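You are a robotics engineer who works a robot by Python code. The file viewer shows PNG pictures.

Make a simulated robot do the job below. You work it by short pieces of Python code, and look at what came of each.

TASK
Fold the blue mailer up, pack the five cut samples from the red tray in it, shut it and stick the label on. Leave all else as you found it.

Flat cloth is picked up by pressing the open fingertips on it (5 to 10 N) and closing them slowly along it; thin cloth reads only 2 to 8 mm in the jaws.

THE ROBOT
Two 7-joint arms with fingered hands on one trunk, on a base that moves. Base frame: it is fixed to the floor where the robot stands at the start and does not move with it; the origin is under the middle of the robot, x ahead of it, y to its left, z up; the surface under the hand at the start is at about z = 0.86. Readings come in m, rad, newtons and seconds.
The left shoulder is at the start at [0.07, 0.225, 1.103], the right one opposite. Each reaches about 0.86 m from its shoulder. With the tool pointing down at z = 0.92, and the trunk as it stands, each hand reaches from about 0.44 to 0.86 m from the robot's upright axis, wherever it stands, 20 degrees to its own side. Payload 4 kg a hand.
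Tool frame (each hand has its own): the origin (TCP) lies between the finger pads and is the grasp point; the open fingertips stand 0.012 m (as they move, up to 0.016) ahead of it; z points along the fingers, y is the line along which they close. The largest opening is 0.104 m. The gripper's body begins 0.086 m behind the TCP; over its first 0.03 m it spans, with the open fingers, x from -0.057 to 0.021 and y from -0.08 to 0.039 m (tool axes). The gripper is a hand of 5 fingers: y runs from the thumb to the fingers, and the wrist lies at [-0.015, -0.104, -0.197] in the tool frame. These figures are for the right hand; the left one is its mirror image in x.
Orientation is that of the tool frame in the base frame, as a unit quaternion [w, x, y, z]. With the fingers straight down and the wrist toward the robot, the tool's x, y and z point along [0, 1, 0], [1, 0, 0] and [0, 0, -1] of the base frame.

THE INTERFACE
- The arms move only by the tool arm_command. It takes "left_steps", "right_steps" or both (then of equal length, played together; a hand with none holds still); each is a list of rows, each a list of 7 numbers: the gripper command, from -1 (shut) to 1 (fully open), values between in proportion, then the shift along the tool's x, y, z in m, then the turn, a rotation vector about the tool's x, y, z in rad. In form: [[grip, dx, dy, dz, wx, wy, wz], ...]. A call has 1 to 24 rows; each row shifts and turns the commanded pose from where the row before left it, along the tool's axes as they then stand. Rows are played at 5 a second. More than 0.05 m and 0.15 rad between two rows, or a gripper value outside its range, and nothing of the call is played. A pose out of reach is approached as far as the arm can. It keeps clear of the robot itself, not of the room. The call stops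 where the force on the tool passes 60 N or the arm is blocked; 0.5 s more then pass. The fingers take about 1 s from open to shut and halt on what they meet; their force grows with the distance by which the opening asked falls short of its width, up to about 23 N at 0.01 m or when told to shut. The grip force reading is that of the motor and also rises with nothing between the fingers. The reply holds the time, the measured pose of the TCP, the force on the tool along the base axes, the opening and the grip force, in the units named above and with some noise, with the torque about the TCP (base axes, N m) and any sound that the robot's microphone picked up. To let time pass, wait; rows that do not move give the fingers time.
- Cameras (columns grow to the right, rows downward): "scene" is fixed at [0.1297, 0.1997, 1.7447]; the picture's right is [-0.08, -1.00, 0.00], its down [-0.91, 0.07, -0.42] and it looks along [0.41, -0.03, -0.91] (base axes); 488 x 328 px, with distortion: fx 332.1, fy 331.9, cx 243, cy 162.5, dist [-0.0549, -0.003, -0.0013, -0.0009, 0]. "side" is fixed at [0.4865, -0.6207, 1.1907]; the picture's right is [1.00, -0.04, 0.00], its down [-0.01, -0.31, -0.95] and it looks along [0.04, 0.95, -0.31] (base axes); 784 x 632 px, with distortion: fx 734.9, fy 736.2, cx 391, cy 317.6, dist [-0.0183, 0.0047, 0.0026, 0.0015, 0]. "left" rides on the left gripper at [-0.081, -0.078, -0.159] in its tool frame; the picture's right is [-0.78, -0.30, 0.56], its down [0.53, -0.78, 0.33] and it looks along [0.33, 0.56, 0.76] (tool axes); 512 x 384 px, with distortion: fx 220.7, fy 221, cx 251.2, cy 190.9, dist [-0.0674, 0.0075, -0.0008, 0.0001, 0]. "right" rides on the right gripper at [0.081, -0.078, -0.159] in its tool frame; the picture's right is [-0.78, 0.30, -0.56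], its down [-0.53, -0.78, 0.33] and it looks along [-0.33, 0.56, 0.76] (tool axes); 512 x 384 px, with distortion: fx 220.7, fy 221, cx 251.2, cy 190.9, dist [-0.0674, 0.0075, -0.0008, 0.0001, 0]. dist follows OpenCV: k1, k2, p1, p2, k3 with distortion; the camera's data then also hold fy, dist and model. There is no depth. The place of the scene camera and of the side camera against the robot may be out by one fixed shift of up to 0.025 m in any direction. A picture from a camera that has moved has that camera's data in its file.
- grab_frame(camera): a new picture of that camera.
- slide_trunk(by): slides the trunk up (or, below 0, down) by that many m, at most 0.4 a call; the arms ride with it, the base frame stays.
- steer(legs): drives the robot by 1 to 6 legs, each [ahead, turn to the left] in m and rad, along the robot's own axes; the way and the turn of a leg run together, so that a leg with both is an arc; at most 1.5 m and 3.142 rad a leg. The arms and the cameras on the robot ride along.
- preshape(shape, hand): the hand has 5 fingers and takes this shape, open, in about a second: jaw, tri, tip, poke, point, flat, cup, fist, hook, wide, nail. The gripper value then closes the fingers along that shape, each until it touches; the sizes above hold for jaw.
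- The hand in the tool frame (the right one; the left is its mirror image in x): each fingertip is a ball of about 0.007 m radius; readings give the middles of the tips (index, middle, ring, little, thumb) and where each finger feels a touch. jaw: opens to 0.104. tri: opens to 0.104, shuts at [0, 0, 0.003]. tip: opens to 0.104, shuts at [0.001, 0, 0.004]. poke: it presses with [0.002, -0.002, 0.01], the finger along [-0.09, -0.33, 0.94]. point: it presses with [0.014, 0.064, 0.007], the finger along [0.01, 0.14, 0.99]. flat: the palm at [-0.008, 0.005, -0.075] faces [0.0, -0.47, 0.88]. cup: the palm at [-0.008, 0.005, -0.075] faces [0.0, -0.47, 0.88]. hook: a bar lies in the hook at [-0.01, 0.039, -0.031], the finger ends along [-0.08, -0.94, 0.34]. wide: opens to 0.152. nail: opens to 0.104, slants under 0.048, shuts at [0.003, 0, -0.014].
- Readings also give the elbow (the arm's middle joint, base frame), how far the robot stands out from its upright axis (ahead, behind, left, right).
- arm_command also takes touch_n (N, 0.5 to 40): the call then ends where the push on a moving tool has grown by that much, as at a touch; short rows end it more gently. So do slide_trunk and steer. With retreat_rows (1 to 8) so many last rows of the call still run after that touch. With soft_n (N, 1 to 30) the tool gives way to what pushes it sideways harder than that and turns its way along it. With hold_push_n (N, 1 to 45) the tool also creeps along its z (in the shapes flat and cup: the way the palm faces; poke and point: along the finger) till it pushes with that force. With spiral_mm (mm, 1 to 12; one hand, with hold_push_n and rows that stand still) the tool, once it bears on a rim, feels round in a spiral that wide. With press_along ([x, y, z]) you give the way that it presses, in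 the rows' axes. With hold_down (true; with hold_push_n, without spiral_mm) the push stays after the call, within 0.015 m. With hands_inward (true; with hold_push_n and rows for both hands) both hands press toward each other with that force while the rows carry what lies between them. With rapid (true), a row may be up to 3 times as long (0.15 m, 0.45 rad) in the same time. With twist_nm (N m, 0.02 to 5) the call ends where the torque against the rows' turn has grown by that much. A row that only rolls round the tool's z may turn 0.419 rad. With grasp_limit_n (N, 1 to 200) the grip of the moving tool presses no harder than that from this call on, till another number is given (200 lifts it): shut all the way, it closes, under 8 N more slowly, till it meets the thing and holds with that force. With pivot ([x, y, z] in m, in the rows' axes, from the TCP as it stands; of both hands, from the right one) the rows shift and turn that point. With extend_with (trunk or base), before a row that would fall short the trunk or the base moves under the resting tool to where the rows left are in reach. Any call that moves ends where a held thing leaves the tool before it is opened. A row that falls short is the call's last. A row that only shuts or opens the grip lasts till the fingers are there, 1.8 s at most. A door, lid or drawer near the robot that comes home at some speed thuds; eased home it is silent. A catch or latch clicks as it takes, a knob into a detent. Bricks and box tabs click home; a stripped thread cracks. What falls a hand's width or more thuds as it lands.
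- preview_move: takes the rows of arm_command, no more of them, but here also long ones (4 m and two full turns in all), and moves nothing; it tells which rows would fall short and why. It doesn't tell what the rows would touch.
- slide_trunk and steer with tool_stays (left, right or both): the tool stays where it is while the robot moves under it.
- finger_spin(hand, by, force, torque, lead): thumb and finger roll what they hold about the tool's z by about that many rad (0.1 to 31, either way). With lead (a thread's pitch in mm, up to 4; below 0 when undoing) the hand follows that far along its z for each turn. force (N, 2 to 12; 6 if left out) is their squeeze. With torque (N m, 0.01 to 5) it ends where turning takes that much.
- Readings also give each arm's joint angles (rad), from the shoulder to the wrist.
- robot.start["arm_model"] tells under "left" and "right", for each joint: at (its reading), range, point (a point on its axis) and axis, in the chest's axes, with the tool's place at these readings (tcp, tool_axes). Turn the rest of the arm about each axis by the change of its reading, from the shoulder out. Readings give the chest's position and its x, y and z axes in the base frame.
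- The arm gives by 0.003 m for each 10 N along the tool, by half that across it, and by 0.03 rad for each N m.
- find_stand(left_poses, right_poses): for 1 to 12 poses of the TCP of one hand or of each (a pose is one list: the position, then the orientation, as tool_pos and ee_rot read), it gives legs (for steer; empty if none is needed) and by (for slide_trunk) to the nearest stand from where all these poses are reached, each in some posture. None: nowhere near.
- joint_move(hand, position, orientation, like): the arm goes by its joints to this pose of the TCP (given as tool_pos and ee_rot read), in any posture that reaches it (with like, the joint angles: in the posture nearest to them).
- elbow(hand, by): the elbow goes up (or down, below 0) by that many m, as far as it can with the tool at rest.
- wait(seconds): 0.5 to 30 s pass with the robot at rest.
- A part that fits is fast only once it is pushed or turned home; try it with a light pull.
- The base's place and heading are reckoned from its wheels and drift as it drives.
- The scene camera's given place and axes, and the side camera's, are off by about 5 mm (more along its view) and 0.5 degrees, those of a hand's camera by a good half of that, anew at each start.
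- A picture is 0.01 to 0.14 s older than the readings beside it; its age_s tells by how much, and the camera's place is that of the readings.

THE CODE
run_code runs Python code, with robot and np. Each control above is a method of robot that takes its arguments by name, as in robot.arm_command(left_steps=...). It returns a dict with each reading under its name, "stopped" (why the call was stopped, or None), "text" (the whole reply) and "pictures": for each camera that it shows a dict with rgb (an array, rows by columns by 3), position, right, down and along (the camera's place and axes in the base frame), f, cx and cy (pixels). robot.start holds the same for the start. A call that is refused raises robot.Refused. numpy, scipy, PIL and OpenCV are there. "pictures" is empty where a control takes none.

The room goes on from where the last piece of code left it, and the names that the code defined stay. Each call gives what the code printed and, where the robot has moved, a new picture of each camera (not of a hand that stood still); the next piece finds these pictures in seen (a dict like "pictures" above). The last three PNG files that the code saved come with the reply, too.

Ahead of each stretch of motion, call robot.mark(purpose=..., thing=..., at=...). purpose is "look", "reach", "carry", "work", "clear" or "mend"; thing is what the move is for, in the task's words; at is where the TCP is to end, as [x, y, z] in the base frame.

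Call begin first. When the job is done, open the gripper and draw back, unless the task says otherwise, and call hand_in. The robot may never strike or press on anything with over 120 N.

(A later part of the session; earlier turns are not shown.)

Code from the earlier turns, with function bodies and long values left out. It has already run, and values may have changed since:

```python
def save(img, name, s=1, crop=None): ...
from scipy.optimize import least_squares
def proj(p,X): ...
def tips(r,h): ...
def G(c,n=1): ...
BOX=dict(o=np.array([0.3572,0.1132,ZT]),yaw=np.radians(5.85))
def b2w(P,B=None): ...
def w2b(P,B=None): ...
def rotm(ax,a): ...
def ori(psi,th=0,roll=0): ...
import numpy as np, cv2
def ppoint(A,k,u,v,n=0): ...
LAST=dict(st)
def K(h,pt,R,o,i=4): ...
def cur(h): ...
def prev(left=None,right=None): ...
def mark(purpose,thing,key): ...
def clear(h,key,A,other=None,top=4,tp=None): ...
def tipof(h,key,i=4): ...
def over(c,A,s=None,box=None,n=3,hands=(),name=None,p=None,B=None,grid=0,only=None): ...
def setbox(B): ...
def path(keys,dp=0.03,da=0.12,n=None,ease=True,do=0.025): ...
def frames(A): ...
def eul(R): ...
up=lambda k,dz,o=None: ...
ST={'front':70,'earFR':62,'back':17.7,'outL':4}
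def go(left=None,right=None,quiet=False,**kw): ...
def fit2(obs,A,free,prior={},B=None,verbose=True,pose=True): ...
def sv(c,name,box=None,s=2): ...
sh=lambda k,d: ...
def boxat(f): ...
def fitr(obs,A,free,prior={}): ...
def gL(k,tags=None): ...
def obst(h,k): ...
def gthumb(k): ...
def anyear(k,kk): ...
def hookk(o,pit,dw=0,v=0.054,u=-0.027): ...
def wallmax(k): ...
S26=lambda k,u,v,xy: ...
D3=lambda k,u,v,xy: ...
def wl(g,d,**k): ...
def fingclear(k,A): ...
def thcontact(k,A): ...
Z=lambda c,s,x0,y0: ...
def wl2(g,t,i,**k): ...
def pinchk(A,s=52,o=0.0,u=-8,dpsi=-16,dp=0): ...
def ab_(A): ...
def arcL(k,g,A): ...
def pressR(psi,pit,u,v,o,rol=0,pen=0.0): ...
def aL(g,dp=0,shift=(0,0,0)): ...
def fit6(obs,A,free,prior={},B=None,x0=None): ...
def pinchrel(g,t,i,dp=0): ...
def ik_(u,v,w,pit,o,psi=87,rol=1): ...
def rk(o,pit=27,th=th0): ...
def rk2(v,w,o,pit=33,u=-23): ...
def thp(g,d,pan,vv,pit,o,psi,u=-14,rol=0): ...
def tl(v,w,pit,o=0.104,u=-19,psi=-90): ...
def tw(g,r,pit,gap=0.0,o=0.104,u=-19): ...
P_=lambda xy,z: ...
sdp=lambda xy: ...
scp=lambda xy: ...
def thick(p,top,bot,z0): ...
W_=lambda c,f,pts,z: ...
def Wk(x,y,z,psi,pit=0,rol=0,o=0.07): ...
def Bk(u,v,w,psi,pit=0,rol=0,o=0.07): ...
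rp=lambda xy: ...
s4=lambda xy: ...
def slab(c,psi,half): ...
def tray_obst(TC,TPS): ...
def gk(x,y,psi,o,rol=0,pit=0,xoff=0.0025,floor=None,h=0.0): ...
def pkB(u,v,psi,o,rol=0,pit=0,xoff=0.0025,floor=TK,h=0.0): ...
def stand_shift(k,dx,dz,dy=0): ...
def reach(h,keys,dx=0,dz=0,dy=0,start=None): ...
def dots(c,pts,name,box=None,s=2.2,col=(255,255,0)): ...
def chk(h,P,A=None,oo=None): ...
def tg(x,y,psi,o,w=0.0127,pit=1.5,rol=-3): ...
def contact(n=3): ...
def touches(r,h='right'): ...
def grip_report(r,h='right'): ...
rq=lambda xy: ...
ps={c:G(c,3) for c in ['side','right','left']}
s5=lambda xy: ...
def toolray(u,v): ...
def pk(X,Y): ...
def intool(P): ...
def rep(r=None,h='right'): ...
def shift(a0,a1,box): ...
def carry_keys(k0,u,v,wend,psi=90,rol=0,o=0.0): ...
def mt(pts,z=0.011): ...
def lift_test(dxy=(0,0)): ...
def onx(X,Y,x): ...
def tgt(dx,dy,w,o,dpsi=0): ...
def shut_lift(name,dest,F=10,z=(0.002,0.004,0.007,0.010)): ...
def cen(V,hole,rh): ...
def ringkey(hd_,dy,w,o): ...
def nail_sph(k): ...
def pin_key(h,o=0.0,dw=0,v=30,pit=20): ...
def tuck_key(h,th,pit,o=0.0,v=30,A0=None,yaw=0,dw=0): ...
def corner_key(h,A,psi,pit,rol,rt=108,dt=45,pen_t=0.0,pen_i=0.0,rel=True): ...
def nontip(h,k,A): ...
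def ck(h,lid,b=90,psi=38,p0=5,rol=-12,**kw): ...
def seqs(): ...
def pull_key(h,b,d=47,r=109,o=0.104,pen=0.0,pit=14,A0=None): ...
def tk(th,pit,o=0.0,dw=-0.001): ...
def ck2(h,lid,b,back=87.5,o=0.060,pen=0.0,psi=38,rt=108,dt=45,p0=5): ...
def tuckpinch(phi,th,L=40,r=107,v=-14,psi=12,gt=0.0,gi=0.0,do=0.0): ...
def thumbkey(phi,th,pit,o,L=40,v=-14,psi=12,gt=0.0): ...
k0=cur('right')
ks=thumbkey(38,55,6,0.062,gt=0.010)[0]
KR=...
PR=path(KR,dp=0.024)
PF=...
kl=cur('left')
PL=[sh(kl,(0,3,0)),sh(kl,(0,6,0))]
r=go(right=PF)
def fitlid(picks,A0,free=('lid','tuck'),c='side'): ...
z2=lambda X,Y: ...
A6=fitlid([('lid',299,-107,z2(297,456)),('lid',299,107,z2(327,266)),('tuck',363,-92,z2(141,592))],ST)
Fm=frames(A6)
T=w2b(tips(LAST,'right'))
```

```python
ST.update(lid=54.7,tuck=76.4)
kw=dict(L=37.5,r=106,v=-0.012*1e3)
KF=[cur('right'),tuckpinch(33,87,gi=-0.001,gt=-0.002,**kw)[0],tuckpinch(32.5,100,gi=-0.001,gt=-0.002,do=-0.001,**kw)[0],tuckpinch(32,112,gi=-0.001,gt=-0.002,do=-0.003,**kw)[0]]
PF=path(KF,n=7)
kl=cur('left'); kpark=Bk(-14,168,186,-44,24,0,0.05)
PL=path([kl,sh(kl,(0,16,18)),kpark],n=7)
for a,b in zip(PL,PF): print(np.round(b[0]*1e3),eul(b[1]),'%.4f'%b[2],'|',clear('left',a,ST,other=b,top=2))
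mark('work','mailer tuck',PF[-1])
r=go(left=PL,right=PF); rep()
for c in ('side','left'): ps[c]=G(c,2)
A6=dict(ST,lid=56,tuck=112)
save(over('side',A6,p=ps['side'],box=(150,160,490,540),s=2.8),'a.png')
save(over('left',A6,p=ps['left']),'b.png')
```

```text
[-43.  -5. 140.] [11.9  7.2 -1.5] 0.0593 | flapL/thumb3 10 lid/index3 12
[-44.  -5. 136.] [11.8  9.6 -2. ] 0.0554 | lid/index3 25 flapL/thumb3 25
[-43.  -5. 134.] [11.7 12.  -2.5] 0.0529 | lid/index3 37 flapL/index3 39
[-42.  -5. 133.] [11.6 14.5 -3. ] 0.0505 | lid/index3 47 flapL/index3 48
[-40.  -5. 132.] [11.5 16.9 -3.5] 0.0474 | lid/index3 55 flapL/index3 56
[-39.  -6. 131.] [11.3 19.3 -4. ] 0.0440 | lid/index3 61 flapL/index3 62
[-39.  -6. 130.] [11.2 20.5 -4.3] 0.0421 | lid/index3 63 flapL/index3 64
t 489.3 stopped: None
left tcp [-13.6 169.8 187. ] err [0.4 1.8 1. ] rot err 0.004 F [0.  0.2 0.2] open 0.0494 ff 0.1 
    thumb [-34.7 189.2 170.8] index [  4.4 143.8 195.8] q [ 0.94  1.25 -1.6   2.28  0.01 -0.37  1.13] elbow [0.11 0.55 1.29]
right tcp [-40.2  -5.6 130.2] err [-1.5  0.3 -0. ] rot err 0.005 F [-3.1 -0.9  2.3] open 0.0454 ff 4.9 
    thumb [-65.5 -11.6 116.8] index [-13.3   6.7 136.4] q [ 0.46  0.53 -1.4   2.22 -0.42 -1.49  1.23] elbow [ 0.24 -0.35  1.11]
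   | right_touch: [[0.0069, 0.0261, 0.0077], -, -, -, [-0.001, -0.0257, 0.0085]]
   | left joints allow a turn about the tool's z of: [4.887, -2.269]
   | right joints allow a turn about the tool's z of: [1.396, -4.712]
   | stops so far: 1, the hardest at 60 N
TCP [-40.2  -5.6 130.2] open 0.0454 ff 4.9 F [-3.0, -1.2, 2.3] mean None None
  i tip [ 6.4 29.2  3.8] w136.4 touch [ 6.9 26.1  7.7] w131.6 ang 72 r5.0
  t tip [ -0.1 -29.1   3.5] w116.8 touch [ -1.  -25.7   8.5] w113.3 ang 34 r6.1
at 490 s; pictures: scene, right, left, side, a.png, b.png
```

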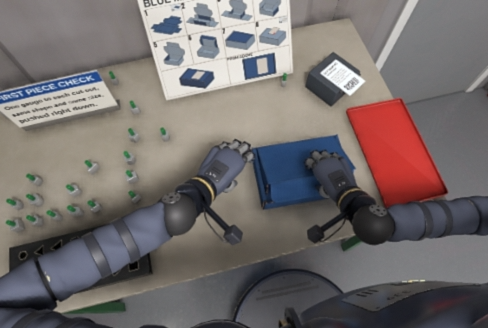

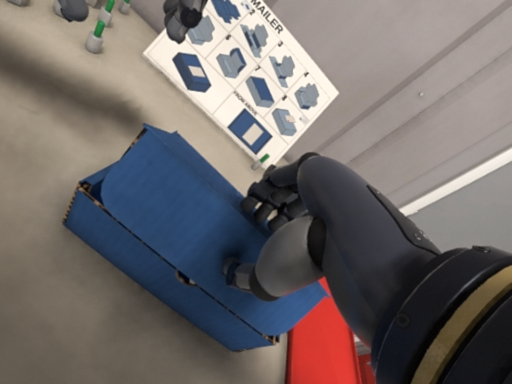

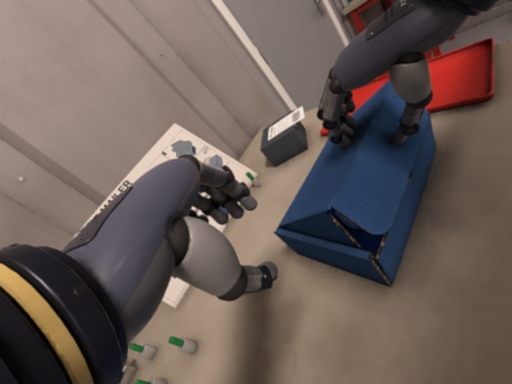

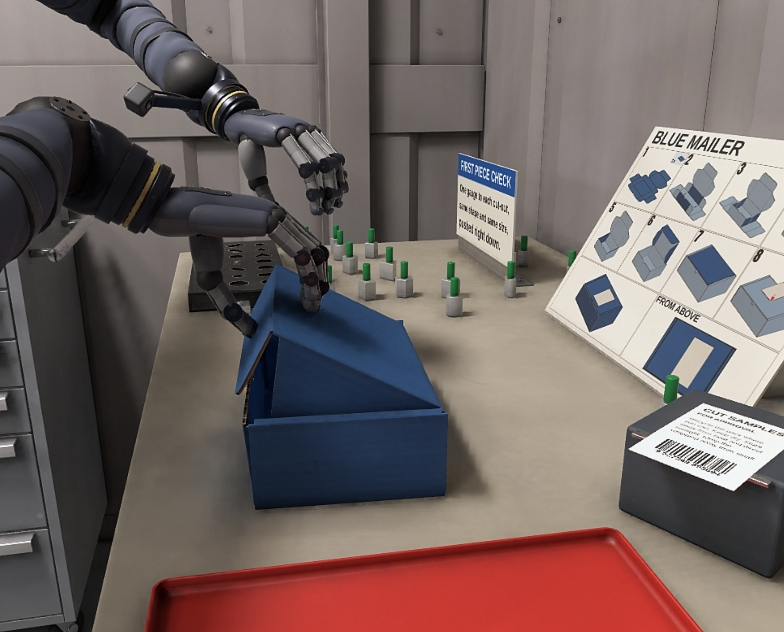

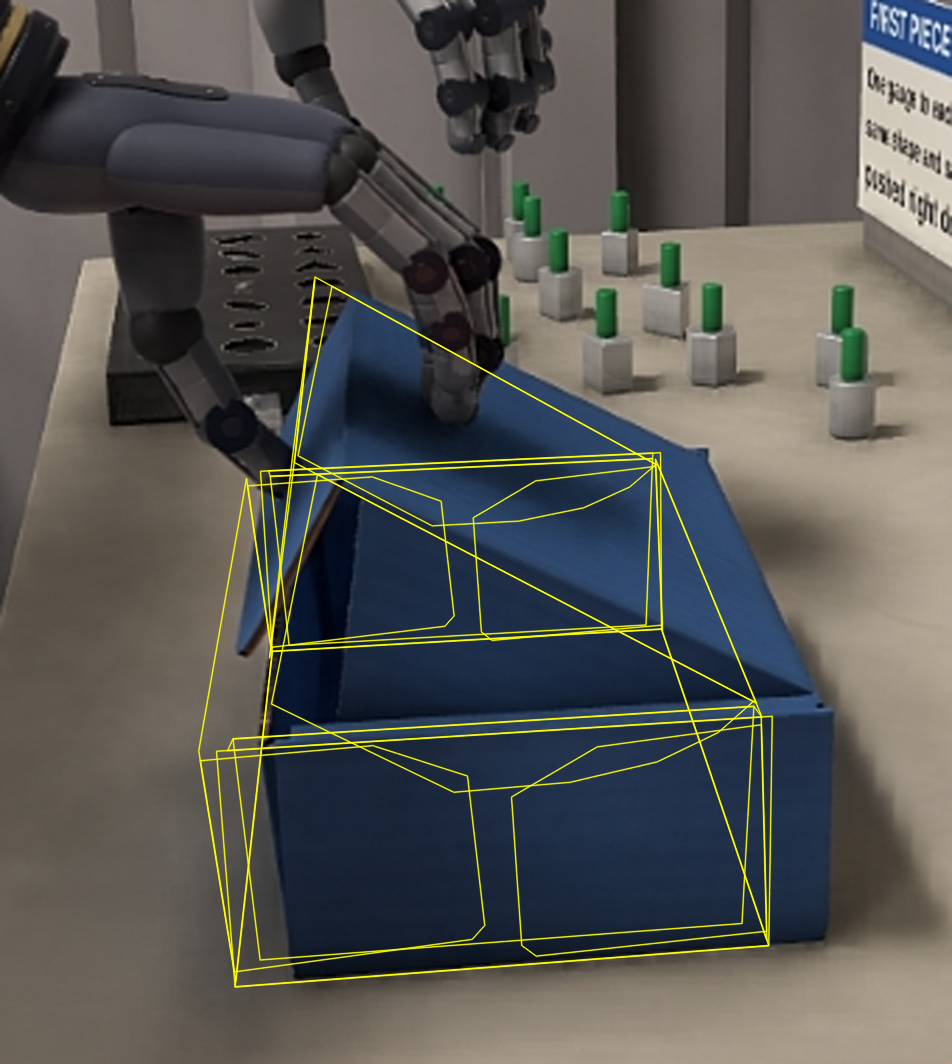

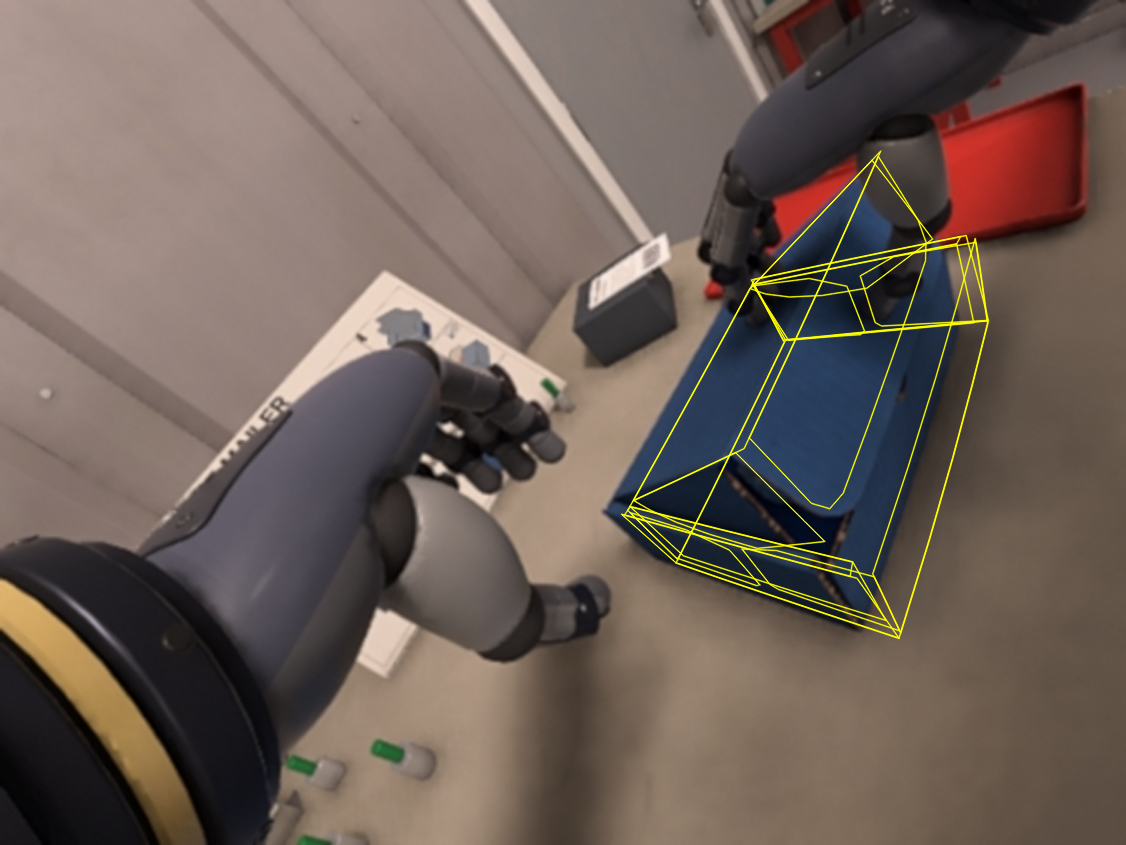

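```python
ps['scene']=G('scene',4)
sv('side','a.png',(200,240,480,530),3.6); sv('scene','b.png',(240,120,370,220),8); sv('left','c.png',(260,60,460,300),4.5)
```

```text
at 490 s; pictures: a.png, b.png, c.png
```

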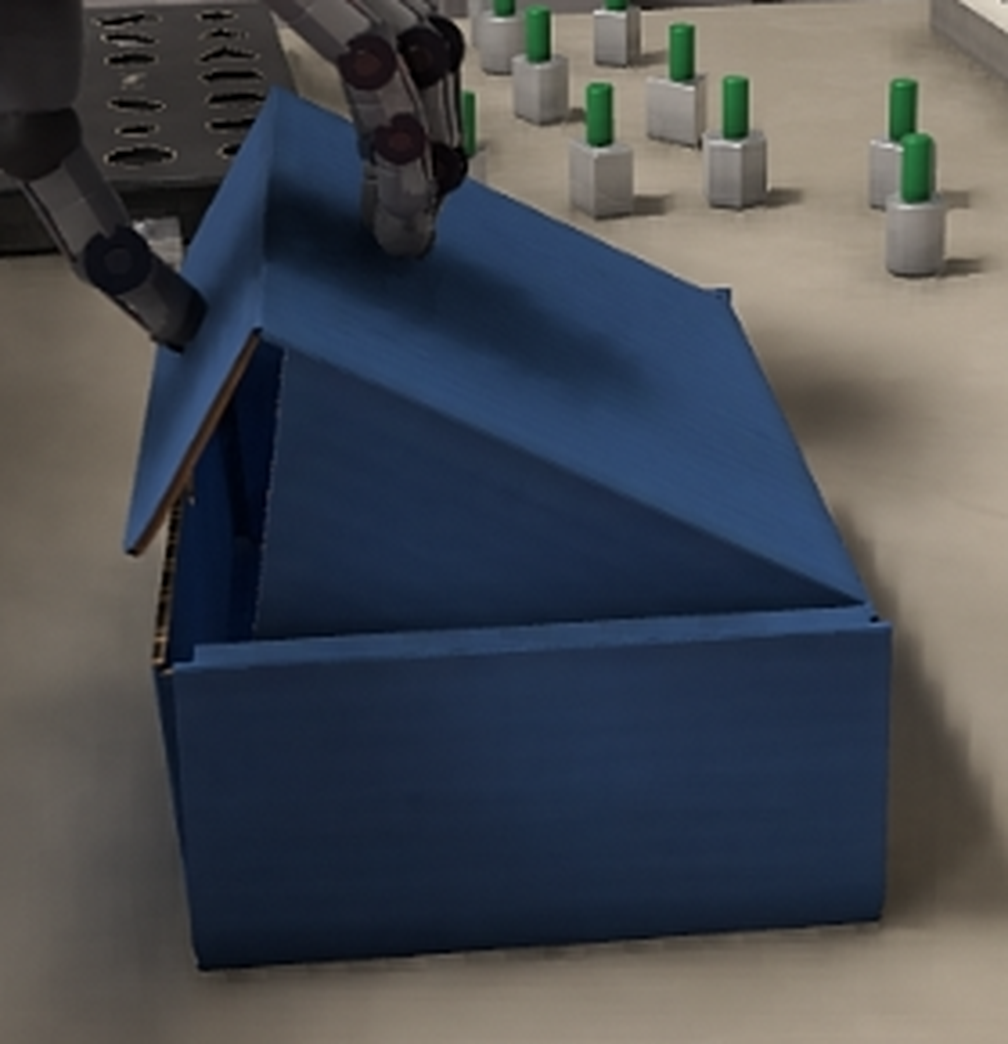

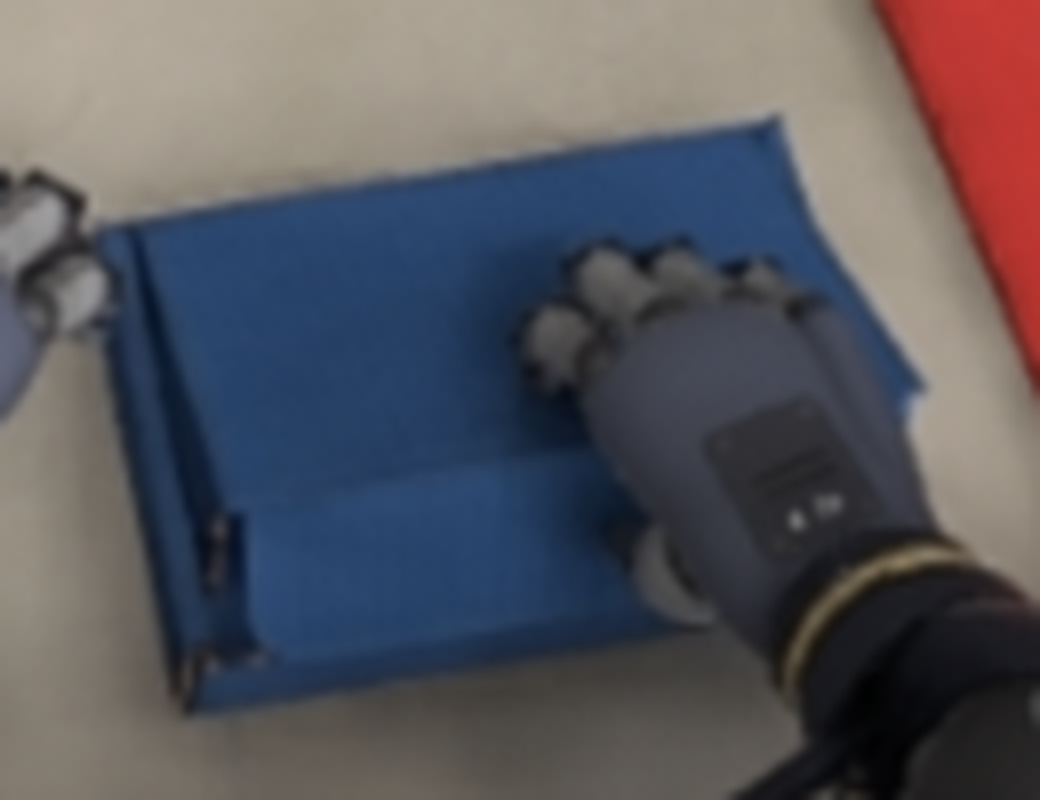

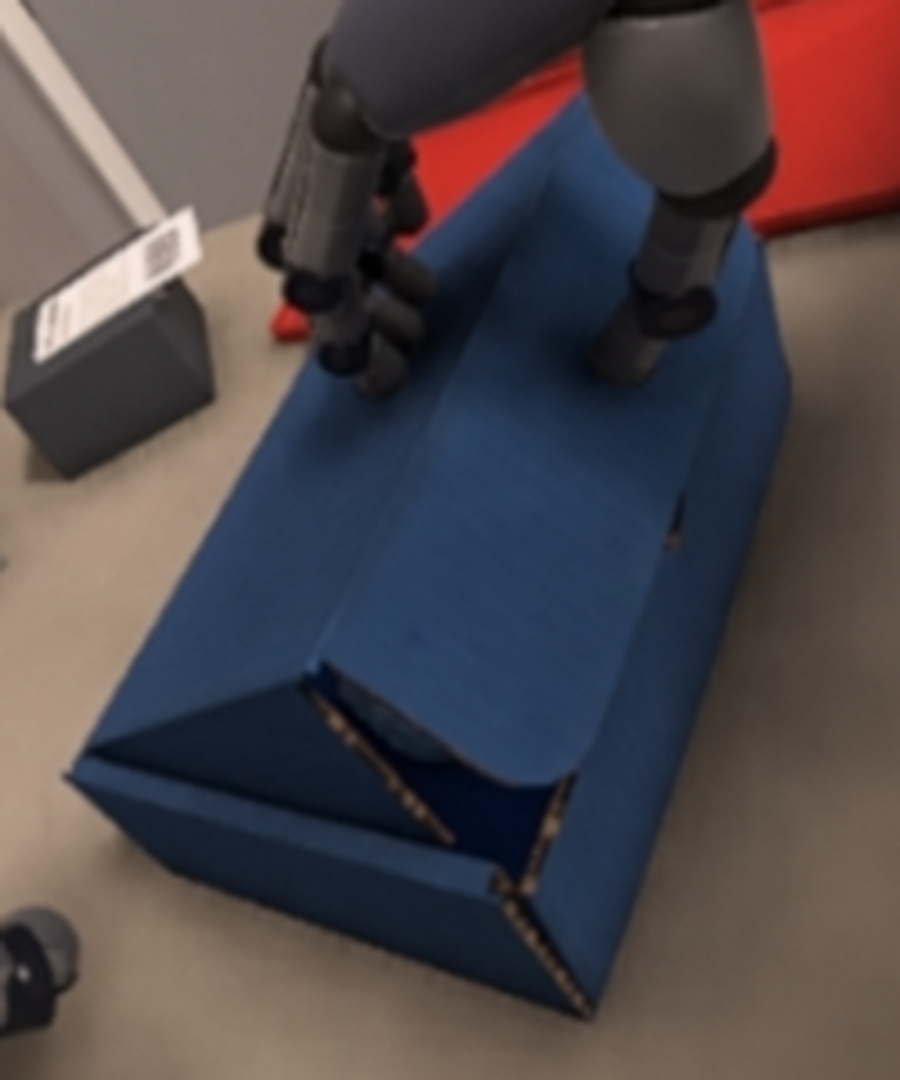

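```python
PZ=lambda s,x0,y0:(lambda X,Y:np.array([(X+0.5)/s-0.5+x0,(Y+0.5)/s-0.5+y0]))
a=PZ(3.6,200,240); b=PZ(8,240,120); c_=PZ(4.5,260,60)
sd,sc,lf=ps['side'],ps['scene'],ps['left']
obs=[(sd,'base',-77,-118,a(200,964)),(sd,'base',77,-118,a(880,915)),(sd,'outR',77,-192,a(890,628)),(sd,'outL',77,192,a(729,291)),(sd,'lid',299,-107,a(262,335)),(sd,'lid',299,107,a(277,90)),(sd,'tuck',363,-92,a(130,548)),(sd,'front',-150,-115,a(158,664)),(sd,'lid',150,-107,a(866,603)),
     (sc,'base',-77,118,b(188,712)),(sc,'outR',77,-192,b(778,118)),(sc,'lid',299,-107,b(925,388)),
     (lf,'base',-77,118,c_(592,1017)),(lf,'outL',77,192,c_(68,777)),(lf,'lid',299,107,c_(310,675)),(lf,'front',-150,115,c_(528,892))]
A7,B7=fit2(obs,dict(ST,lid=60,tuck=88),['lid','tuck','back','front'],prior={'back':(91,2)})
Bold=dict(BOX); setbox(B7); ST.update({k:float(A7[k]) for k in ('lid','tuck','back','front')})
print('phi',180-ST['back']-ST['lid'],'edge',np.round(ppoint(ST,'tuck',366,0)*1e3,1),'front top',np.round(ppoint(ST,'front',-150,0)*1e3,1))
Fm=frames(ST); T=w2b(tips(LAST,'right'))
for i,p_ in ((4,'tuck'),(0,'lid'),(1,'lid')):
    R_,t_=Fm[p_]; print(p_,np.round(R_.T@(T[i]-t_)*1e3,1))
save(over('side',ST,p=ps['side'],box=(200,240,480,530),s=3.6),'a.png')
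```

```text
{'lid': 59.5, 'tuck': 88.1, 'back': 91.9, 'front': 85.9} o [0.4546 0.0281 0.8603] yaw 5.36 res [ 0.4  1.   0.1  0.5 -0.7 -1.2 -0.5 -0.6  0.2 -0.3 -0.5 -0.  -0.4  1.9 -0.1  0.6  0.2  1.1 -1.   0.7 -0.6 -0.7 -0.3 -0.1 -0.1  0.6 -1.2 -0.2 -1.  -0.5 -0.3  0.1  0.4]
phi 28.57656243508861 edge [-90.2   0.   87.9] front top [-82.2   0.   74.2]
tuck [337.6 -14.3  -7.2]
lid [272.5   4.2  -2.5]
lid [268.9 -11.9  -6.1]
at 490 s; pictures: a.png
```

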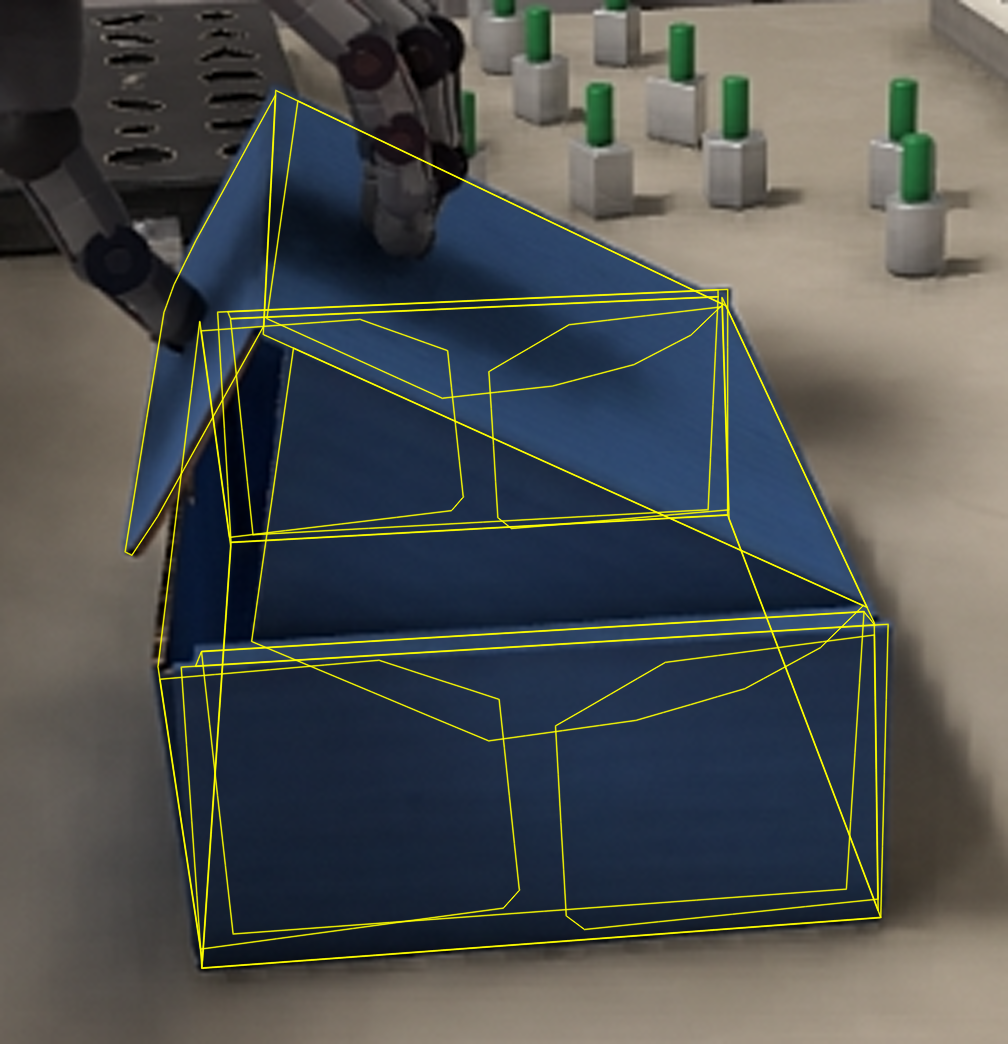

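```python
kb=Bk(91,42,56,-90,0,0,0.104)
kl=cur('left'); print(np.round(kl[0]*1e3),eul(kl[1]))
KL=[kl,Bk(40,130,168,-62,14,0,0.08),Bk(96,62,116,-84,3,0,0.104),Bk(102,43,66,-90,0,0,0.104),sh(kb,(5,0,0))]
PL=path(KL,dp=0.028)+[kb]
for k in PL: print(np.round(k[0]*1e3),clear('left',k,ST,other=cur('right'),top=4))
prev(left=PL)
kw=dict(L=38.6,v=-14.3)
for phi,th,r_ in ((28.6,88,122.5),(29.5,98,118),(30,110,114),(24,110,114),(19,108,114)):
    k,A=tuckpinch(phi,th,r=r_,**kw); print(phi,th,np.round(k[0]*1e3,1),eul(k[1]),'%.4f'%k[2],'edge',np.round(ppoint(A,'tuck',366,0)[[0,2]]*1e3),clear('right',k,A,other=kb,top=4))
print(np.round(cur('right')[0]*1e3,1),eul(cur('right')[1]),cur('right')[2])
```

```text
[-33. 166. 186.] [-43.7  24.    0. ]
[-20. 162. 185.] lid/index3 65 flapL/index3 66 tuck/index3 72 lid/index2 78
[  3. 152. 180.] lid/index3 69 flapL/index3 70 tuck/thumb3 82 lid/index2 82
[ 24. 141. 174.] flapL/thumb3 71 lid/thumb3 72 flapL/thumb2 84 lid/thumb2 85
[ 43. 127. 167.] flapL/thumb3 68 lid/thumb3 68 flapL/thumb2 81 lid/thumb2 81
[ 60. 112. 157.] flapL/thumb3 62 lid/thumb3 62 topL/thumb3 72 outL/thumb3 73
[ 75.  94. 146.] lid/thumb3 54 flapL/thumb3 54 topL/thumb3 59 outL/thumb3 59
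[ 88.  77. 132.] topL/thumb3 43 outL/thumb3 44 lid/thumb3 45 flapL/thumb3 45
[ 96.  61. 114.] topL/thumb3 30 outL/thumb3 30 back/thumb3 31 inL/thumb3 32
[100.  50.  91.] lid/index3 18 back/index3 18 outL/thumb3 19 topL/thumb3 21
[102.  43.  67.] back/index2 12 back/index3 12 lid/index2 12 lid/index3 13
[96. 42. 56.] back/index2 4 lid/index2 5 back/index3 5 lid/index3 7
[91. 42. 56.] back/index2 -1 lid/index2 0 back/index3 0 lid/index3 3
every row is in reach
left fingertips at the last pose, as now bent (base frame): [[0.538, 0.045, 0.914], [0.555, 0.047, 0.914], [0.571, 0.047, 0.918], [0.586, 0.047, 0.93], [0.538, 0.111, 0.914]]
28.6 88 [-56.7  -7.9 131.6] [10.9 24.1 -5. ] 0.0477 edge [-90.  88.] lid/index3 -0 tuck/thumb3 0 lid/index2 14 tuck/thumb2 21
29.5 98 [-51.3  -7.9 130.3] [10.8 25.6 -5.2] 0.0472 edge [-80.  85.] lid/index3 -0 tuck/thumb3 0 lid/index2 14 tuck/thumb2 20
30 110 [-45.6  -8.2 128.5] [10.5 28.5 -5.8] 0.0446 edge [-66.  83.] tuck/thumb3 0 lid/index3 0 lid/index2 14 tuck/thumb2 19
24 110 [-50.6  -8.2 115.6] [ 9.9 34.4 -6.9] 0.0446 edge [-66.  68.] lid/index3 -0 tuck/thumb3 -0 lid/index2 14 front/thumb3 15
19 108 [-54.4  -8.1 104.7] [ 9.4 38.3 -7.5] 0.0455 edge [-67.  56.] lid/index3 -0 tuck/thumb3 -0 front/thumb3 4 lid/index2 14
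[-56.4  -8.4 130.2] [11.5 20.5 -4.3] 0.042128034589093886
at 490 s; pictures: scene, side
```

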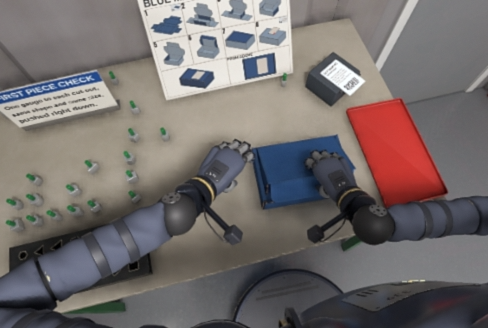

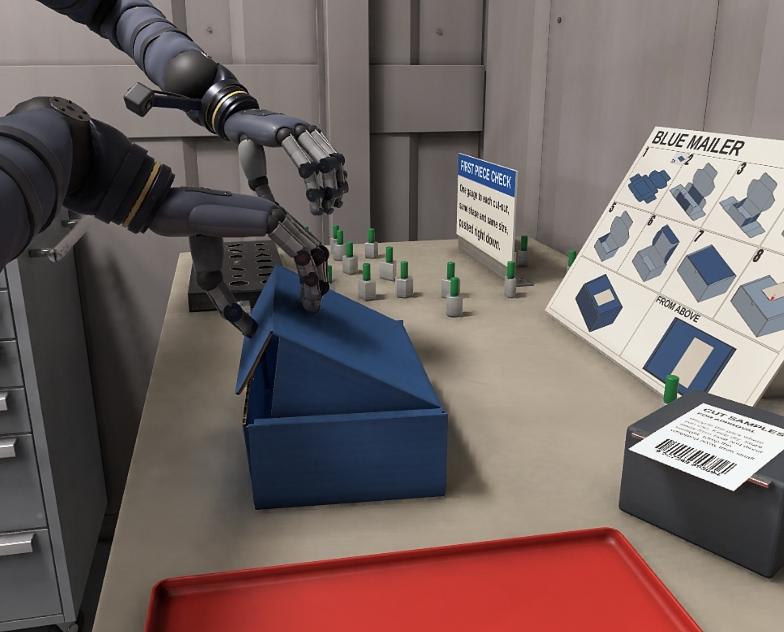

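```python
kb=Bk(89,42,56,-88,0,0,0.104)
KL=[kl,Bk(40,130,168,-62,14,0,0.08),Bk(96,62,116,-83,3,0,0.104),Bk(101,43,66,-88,0,0,0.104),sh(kb,(4,0,0))]
PL=path(KL,dp=0.028)+[kb]
mark('mend','mailer back wall',kb)
r=go(left=PL)
k0=cur('right'); o0=k0[2]
k1=tuckpinch(29.5,98,r=118,gt=-0.003,**kw)[0]; k2=tuckpinch(30,110,r=114,gt=-0.005,**kw)[0]
PF=path([k0,k1[:2]+(o0,),k2[:2]+(o0,)],n=5)
mark('work','mailer tuck',PF[-1])
r=go(right=PF); rep(); print(r['left_contact_force'])
for c in ('side','left'): ps[c]=G(c,2)
A6=dict(ST,lid=180-ST['back']-30,tuck=108)
save(over('side',A6,p=ps['side'],box=(200,240,480,530),s=3.6),'a.png')
sv('side','b.png',(215,300,315,430),8)
```

```text
t 492.8 stopped: stopped in row 12 (right hand): the held thing left the tool; the commanded pose is now the measured one
left tcp [88.8 43.5 59.3] err [0. 0. 0.] rot err 0.000 F [ 0.5  0.7 -0.4] open 0.0973 ff 0.1 
    thumb [ 86.8 102.4  56.9] index [ 83.6 -14.3  55.6] q [ 1.51  0.19 -2.43  1.16 -0.14  0.47  1.53] elbow [0.37 0.32 1.33]
   | right_touch: [-, -, -, -, [-0.0015, -0.0267, 0.0083]]
   | left joints allow a turn about the tool's z of: [0.873, -3.316]
   | stops so far: 1, the hardest at 60 N
   | stopped in row 12 (right hand): the held thing left the tool; the commanded pose is now the measured one
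t 494.3 stopped: None
right tcp [-45.1  -7.9 129.5] err [-1.8  0.7  1.5] rot err 0.010 F [-6.2 -0.8  1.3] open 0.043 ff 0.0 
    thumb [-66.7 -13.9 112.6] index [-21.    3.9 140.1] q [ 0.42  0.54 -1.46  2.14 -0.71 -1.42  1.32] elbow [ 0.23 -0.35  1.1 ]
   | left_touch: [[-0.0135, 0.0497, -0.0144], -, -, -, -]
   | right_touch: [-, -, -, -, [-0.0018, -0.0243, 0.0062]]
   | right joints allow a turn about the tool's z of: [1.571, -2.269]
   | stops so far: 1, the hardest at 60 N
TCP [-45.1  -7.9 129.5] open 0.043 ff 0.0 F [-6.1, -1.4, 1.3] mean None None
  i tip [ 6.3 28.   3.8] w140.1
  t tip [ -0.3 -27.9   2.9] w112.6 touch [ -1.8 -24.3   6.2] w111.8 ang 9 r5.1
[2.3, -1.7, 1.1]
at 495 s; pictures: scene, right, left, side, a.png, b.png
```

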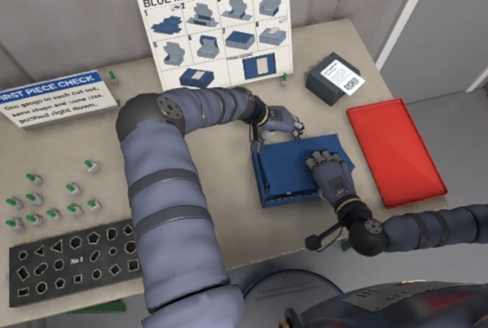

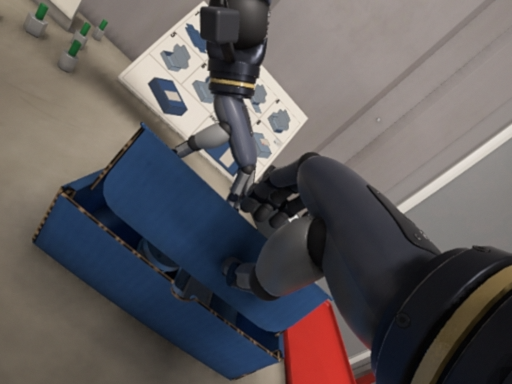

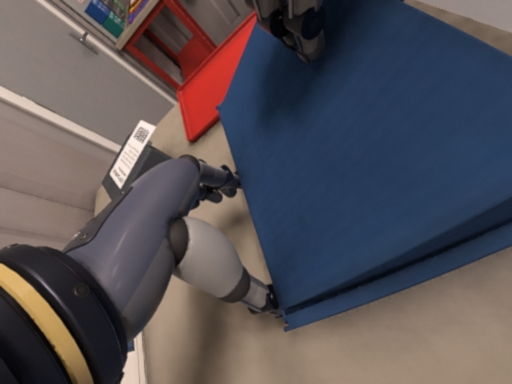

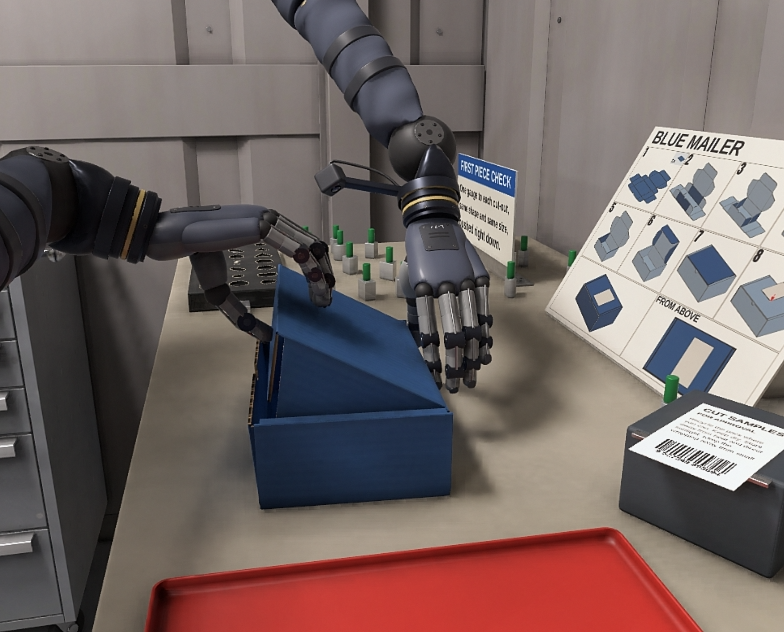

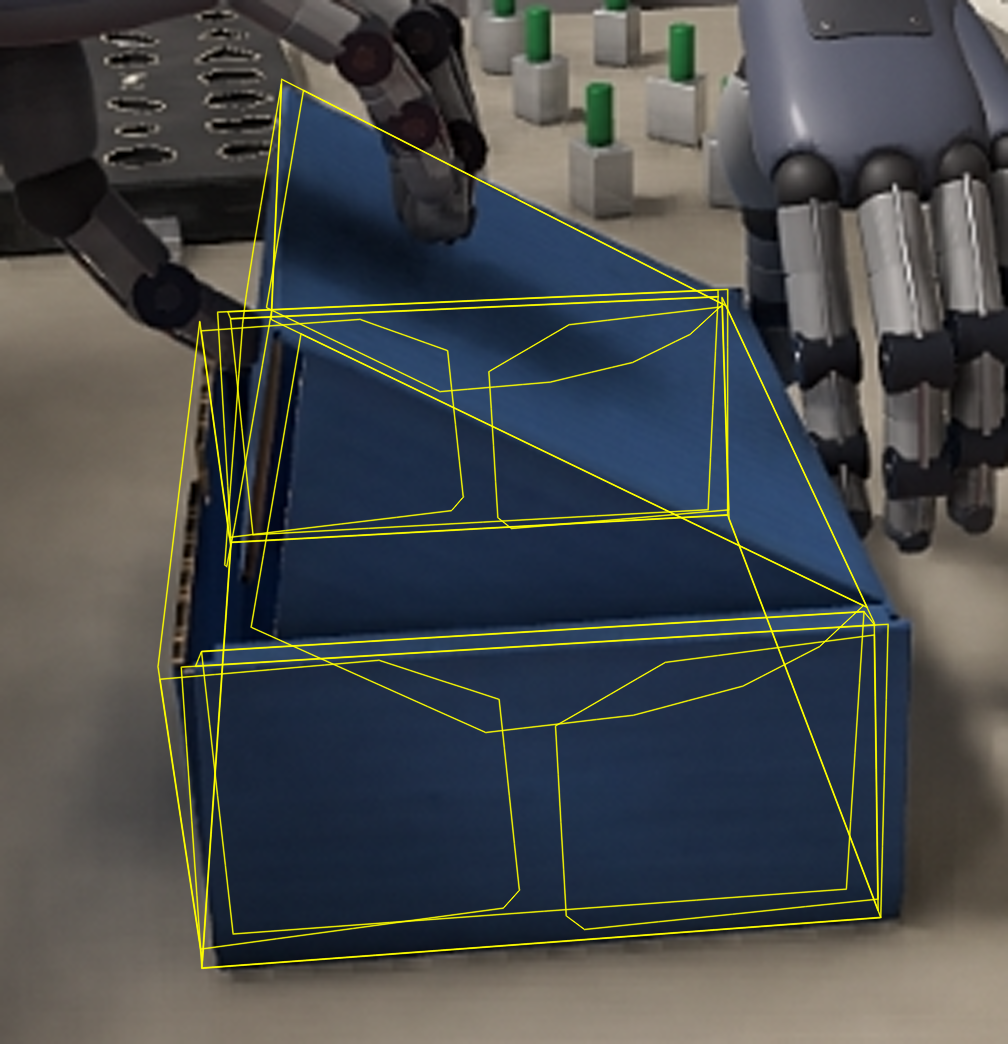

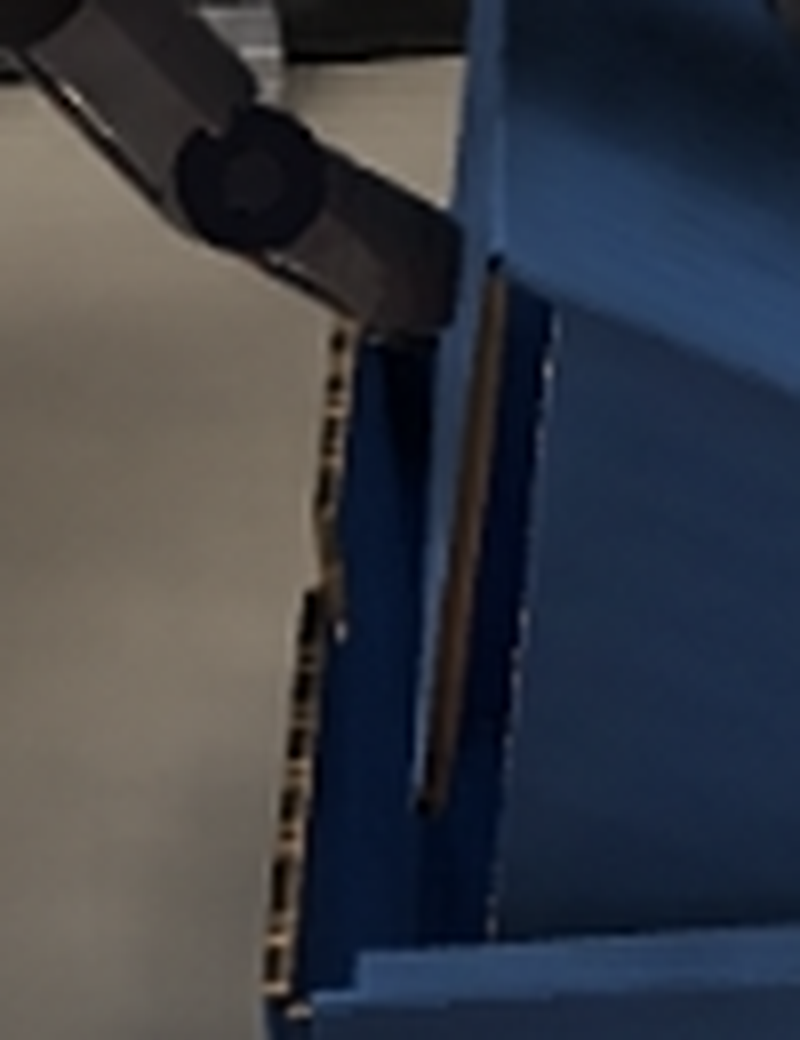

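```python
a=PZ(3.6,200,240); sd=ps['side']
obs=[(sd,'base',-77,-118,a(218,963)),(sd,'base',77,-118,a(899,913)),(sd,'outR',77,-192,a(909,626)),(sd,'outL',77,192,a(742,290)),(sd,'lid',299,-107,a(279,332)),(sd,'lid',299,107,a(288,88)),(sd,'tuck',363,-92,a(247,578)),(sd,'front',-150,-115,a(177,663))]
A7,B7=fit2(obs,dict(ST,tuck=108),['lid','tuck'])
setbox(B7); ST.update({k:float(A7[k]) for k in ('lid','tuck')}); print('phi',180-ST['back']-ST['lid'])
hg=ppoint(ST,'lid',150,0); k0=cur('right')
def lidrot(k,deg):
    R=rotm([0,1,0],-np.radians(deg)); return (hg+R@(k[0]-hg),R@k[1],k[2])
PF=[lidrot(k0,d) for d in (1.5,4,6.5,9,10)]
A8=dict(ST,lid=ST['lid']+10); print(np.round(tipof('right',PF[-1],4)*1e3,1),np.round(ppoint(A8,'tuck',366,0)*1e3,1),clear('right',PF[-1],A8,top=4))
mark('work','mailer lid',PF[-1])
r=go(right=PF); rep(); print(r['left_contact_force'])
ps['side']=G('side',2); save(over('side',A8,p=ps['side'],box=(200,240,480,530),s=3.6),'a.png')
```

```text
{'lid': 59.5, 'tuck': 108.7} o [0.4587 0.0291 0.8603] yaw 5.26 res [ 0.4  0.4 -0.6  0.5 -1.1 -1.2 -0.2 -0.6  0.9 -0.   0.7  0.2 -0.   0.5 -0.1  0.2]
phi 28.5838539879814
[-73.5 -15.1  85.5] [-66.5   0.   54.8] tuck/thumb3 -2 lid/index3 1 front/thumb3 6 front/thumb2 14
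t 496.1 stopped: None
right tcp [-56.7  -8.7 107.2] err [-1.7  0.6  1.2] rot err 0.007 F [-3.4  0.   2.1] open 0.042 ff 0.0 
    thumb [-74.9 -14.7  86.7] index [-34.8   3.2 122. ] q [ 0.36  0.53 -1.56  2.   -1.01 -1.4   1.48] elbow [ 0.21 -0.35  1.09]
   | left_touch: [[-0.013, 0.0508, -0.0138], -, -, -, -]
   | right_touch: [-, -, -, -, [-0.0015, -0.0242, 0.0069]]
   | right joints allow a turn about the tool's z of: [1.92, -3.316]
   | stops so far: 1, the hardest at 60 N
TCP [-56.7  -8.7 107.2] open 0.042 ff 0.0 F [-3.4, -0.3, 2.1] mean None None
  i tip [ 6.3 28.   3.8] w122.0
  t tip [ -0.3 -27.9   2.9] w86.7 touch [ -1.5 -24.2   6.9] w86.4 ang 4 r5.6
[3.0, -0.2, 0.3]
at 496 s; pictures: scene, right, side, a.png
```

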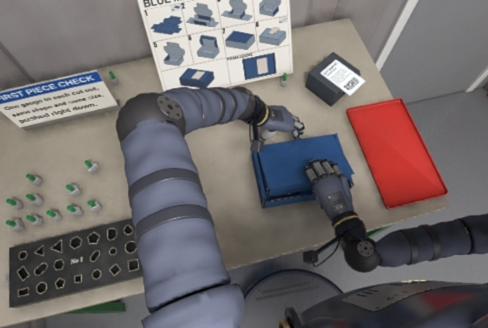

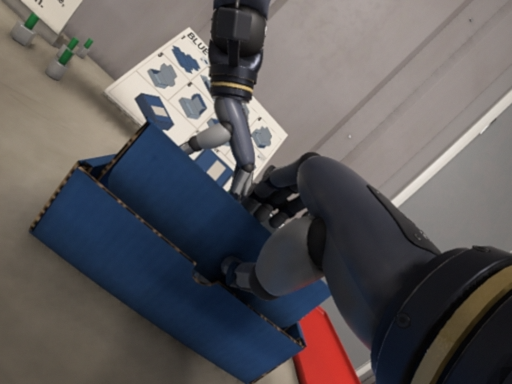

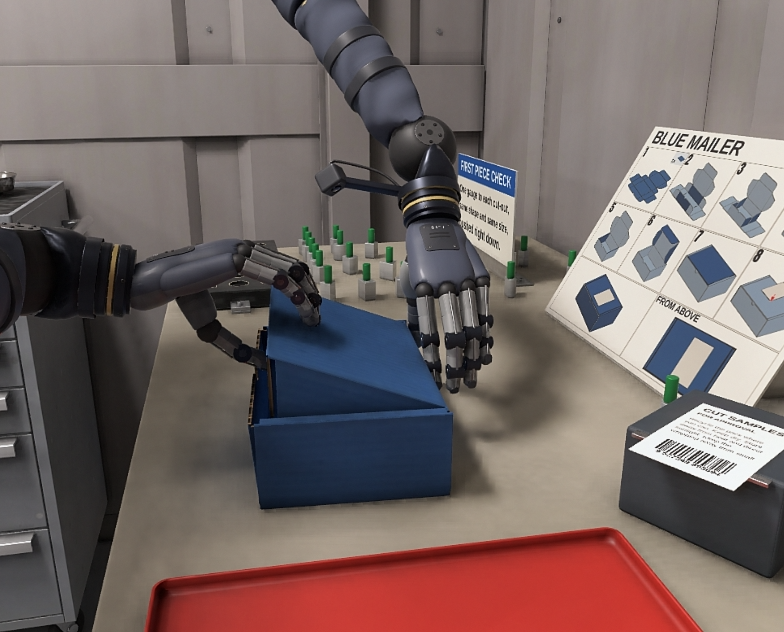

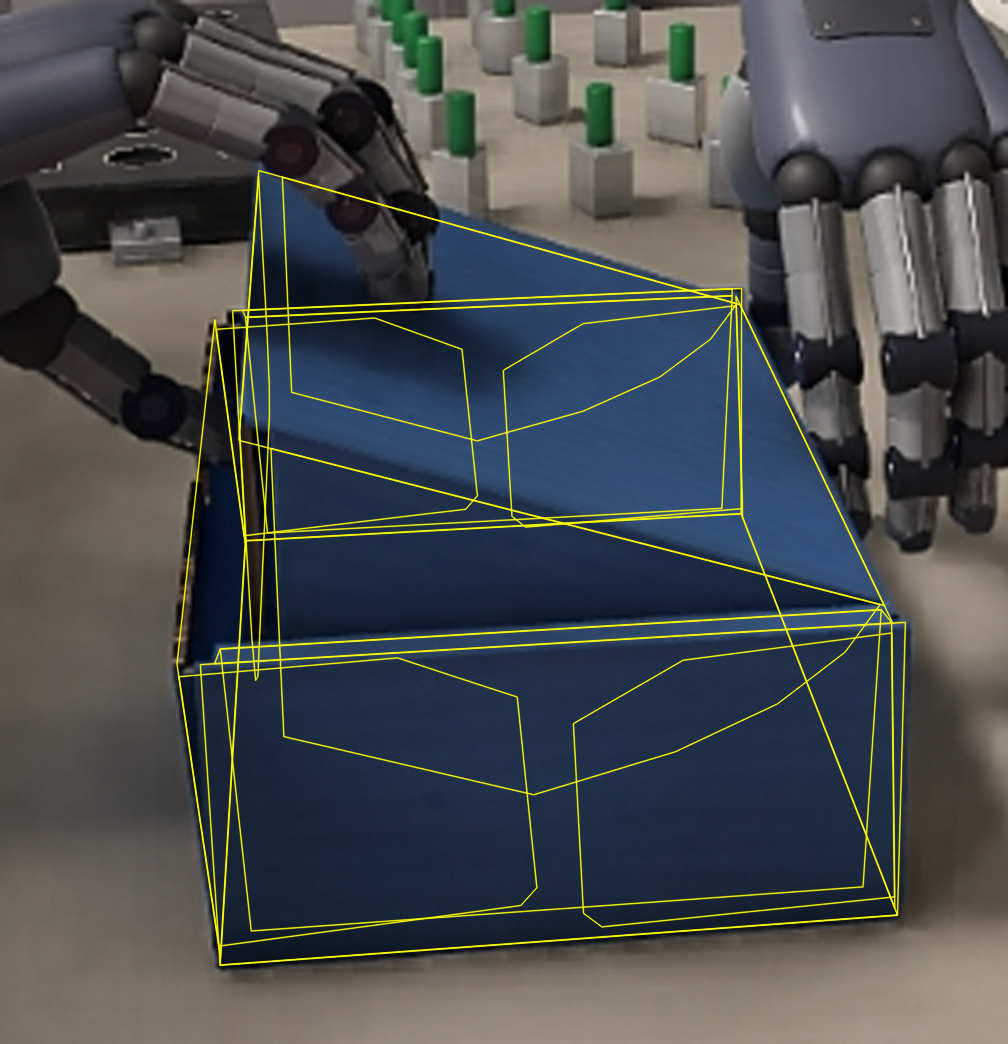

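```python
ST.update(lid=180-ST['back']-19.3)
def idxkey(phi,pit,o,psi=8,r=119,v=3,gi=0.0):
    A=dict(ST,lid=180-ST['back']-phi,tuck=float(np.interp(phi,[0,19],[87,98]))); Fm=frames(A)
    I=ppoint(A,'lid',150+r,v)-Fm['lid'][0][:,2]*(0.0084+gi)
    return K('right',I,rotm([0,1,0],-np.radians(pit))@ori(psi),o,0),A
Fm=frames(ST); R_,t_=Fm['lid']; print(np.round(R_.T@(w2b(tips(LAST,'right'))[0]-t_)*1e3,1),eul(cur('right')[1]))
IK=[(18.5,29,0.046,10),(17,20,0.054,9),(13,13,0.062,7),(7,10,0.064,5),(1,9,0.064,4)]
keys=[cur('right')]+[idxkey(*a,gi=-0.001)[0] for a in IK]
for a in IK:
    k,A=idxkey(*a); print(a,np.round(k[0]*1e3),np.round(tipof('right',k,4)*1e3),clear('right',k,A,other=cur('left'),top=4))
PF=path(keys,dp=0.012,da=0.1); print(len(PF)); prev(right=PF)
```

```text
[269.    3.2  -7.4] [ 9.  41.9 -8.1]
(18.5, 29, 0.046, 10) [-62.  -8. 109.] [-87. -13.  93.] lid/index3 -0 tuck/thumb3 6 front/thumb3 9 lid/index2 15
(17, 20, 0.054, 9) [-69.  -8. 109.] [-99. -14.  95.] lid/index3 0 lid/index2 16 tuck/thumb3 19 front/thumb3 20
(13, 13, 0.062, 7) [-76.  -8. 104.] [-112.  -12.   93.] lid/middle3 -1 lid/index2 16 tuck/index3 23 front/thumb3 28
(7, 10, 0.064, 5) [-81.  -6.  94.] [-119.  -10.   85.] lid/middle3 -2 lid/middle2 16 tuck/index3 23 front/thumb3 30
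(1, 9, 0.064, 4) [-83.  -6.  82.] [-121.   -8.   74.] lid/middle3 -2 lid/middle2 14 tuck/index3 23 front/thumb3 30
9
every row is in reach
right fingertips at the last pose, as now bent (base frame): [[0.403, 0.027, 0.943], [0.406, 0.01, 0.943], [0.409, -0.006, 0.947], [0.41, -0.022, 0.959], [0.347, 0.012, 0.935]]
at 497 s; pictures: scene, side
```

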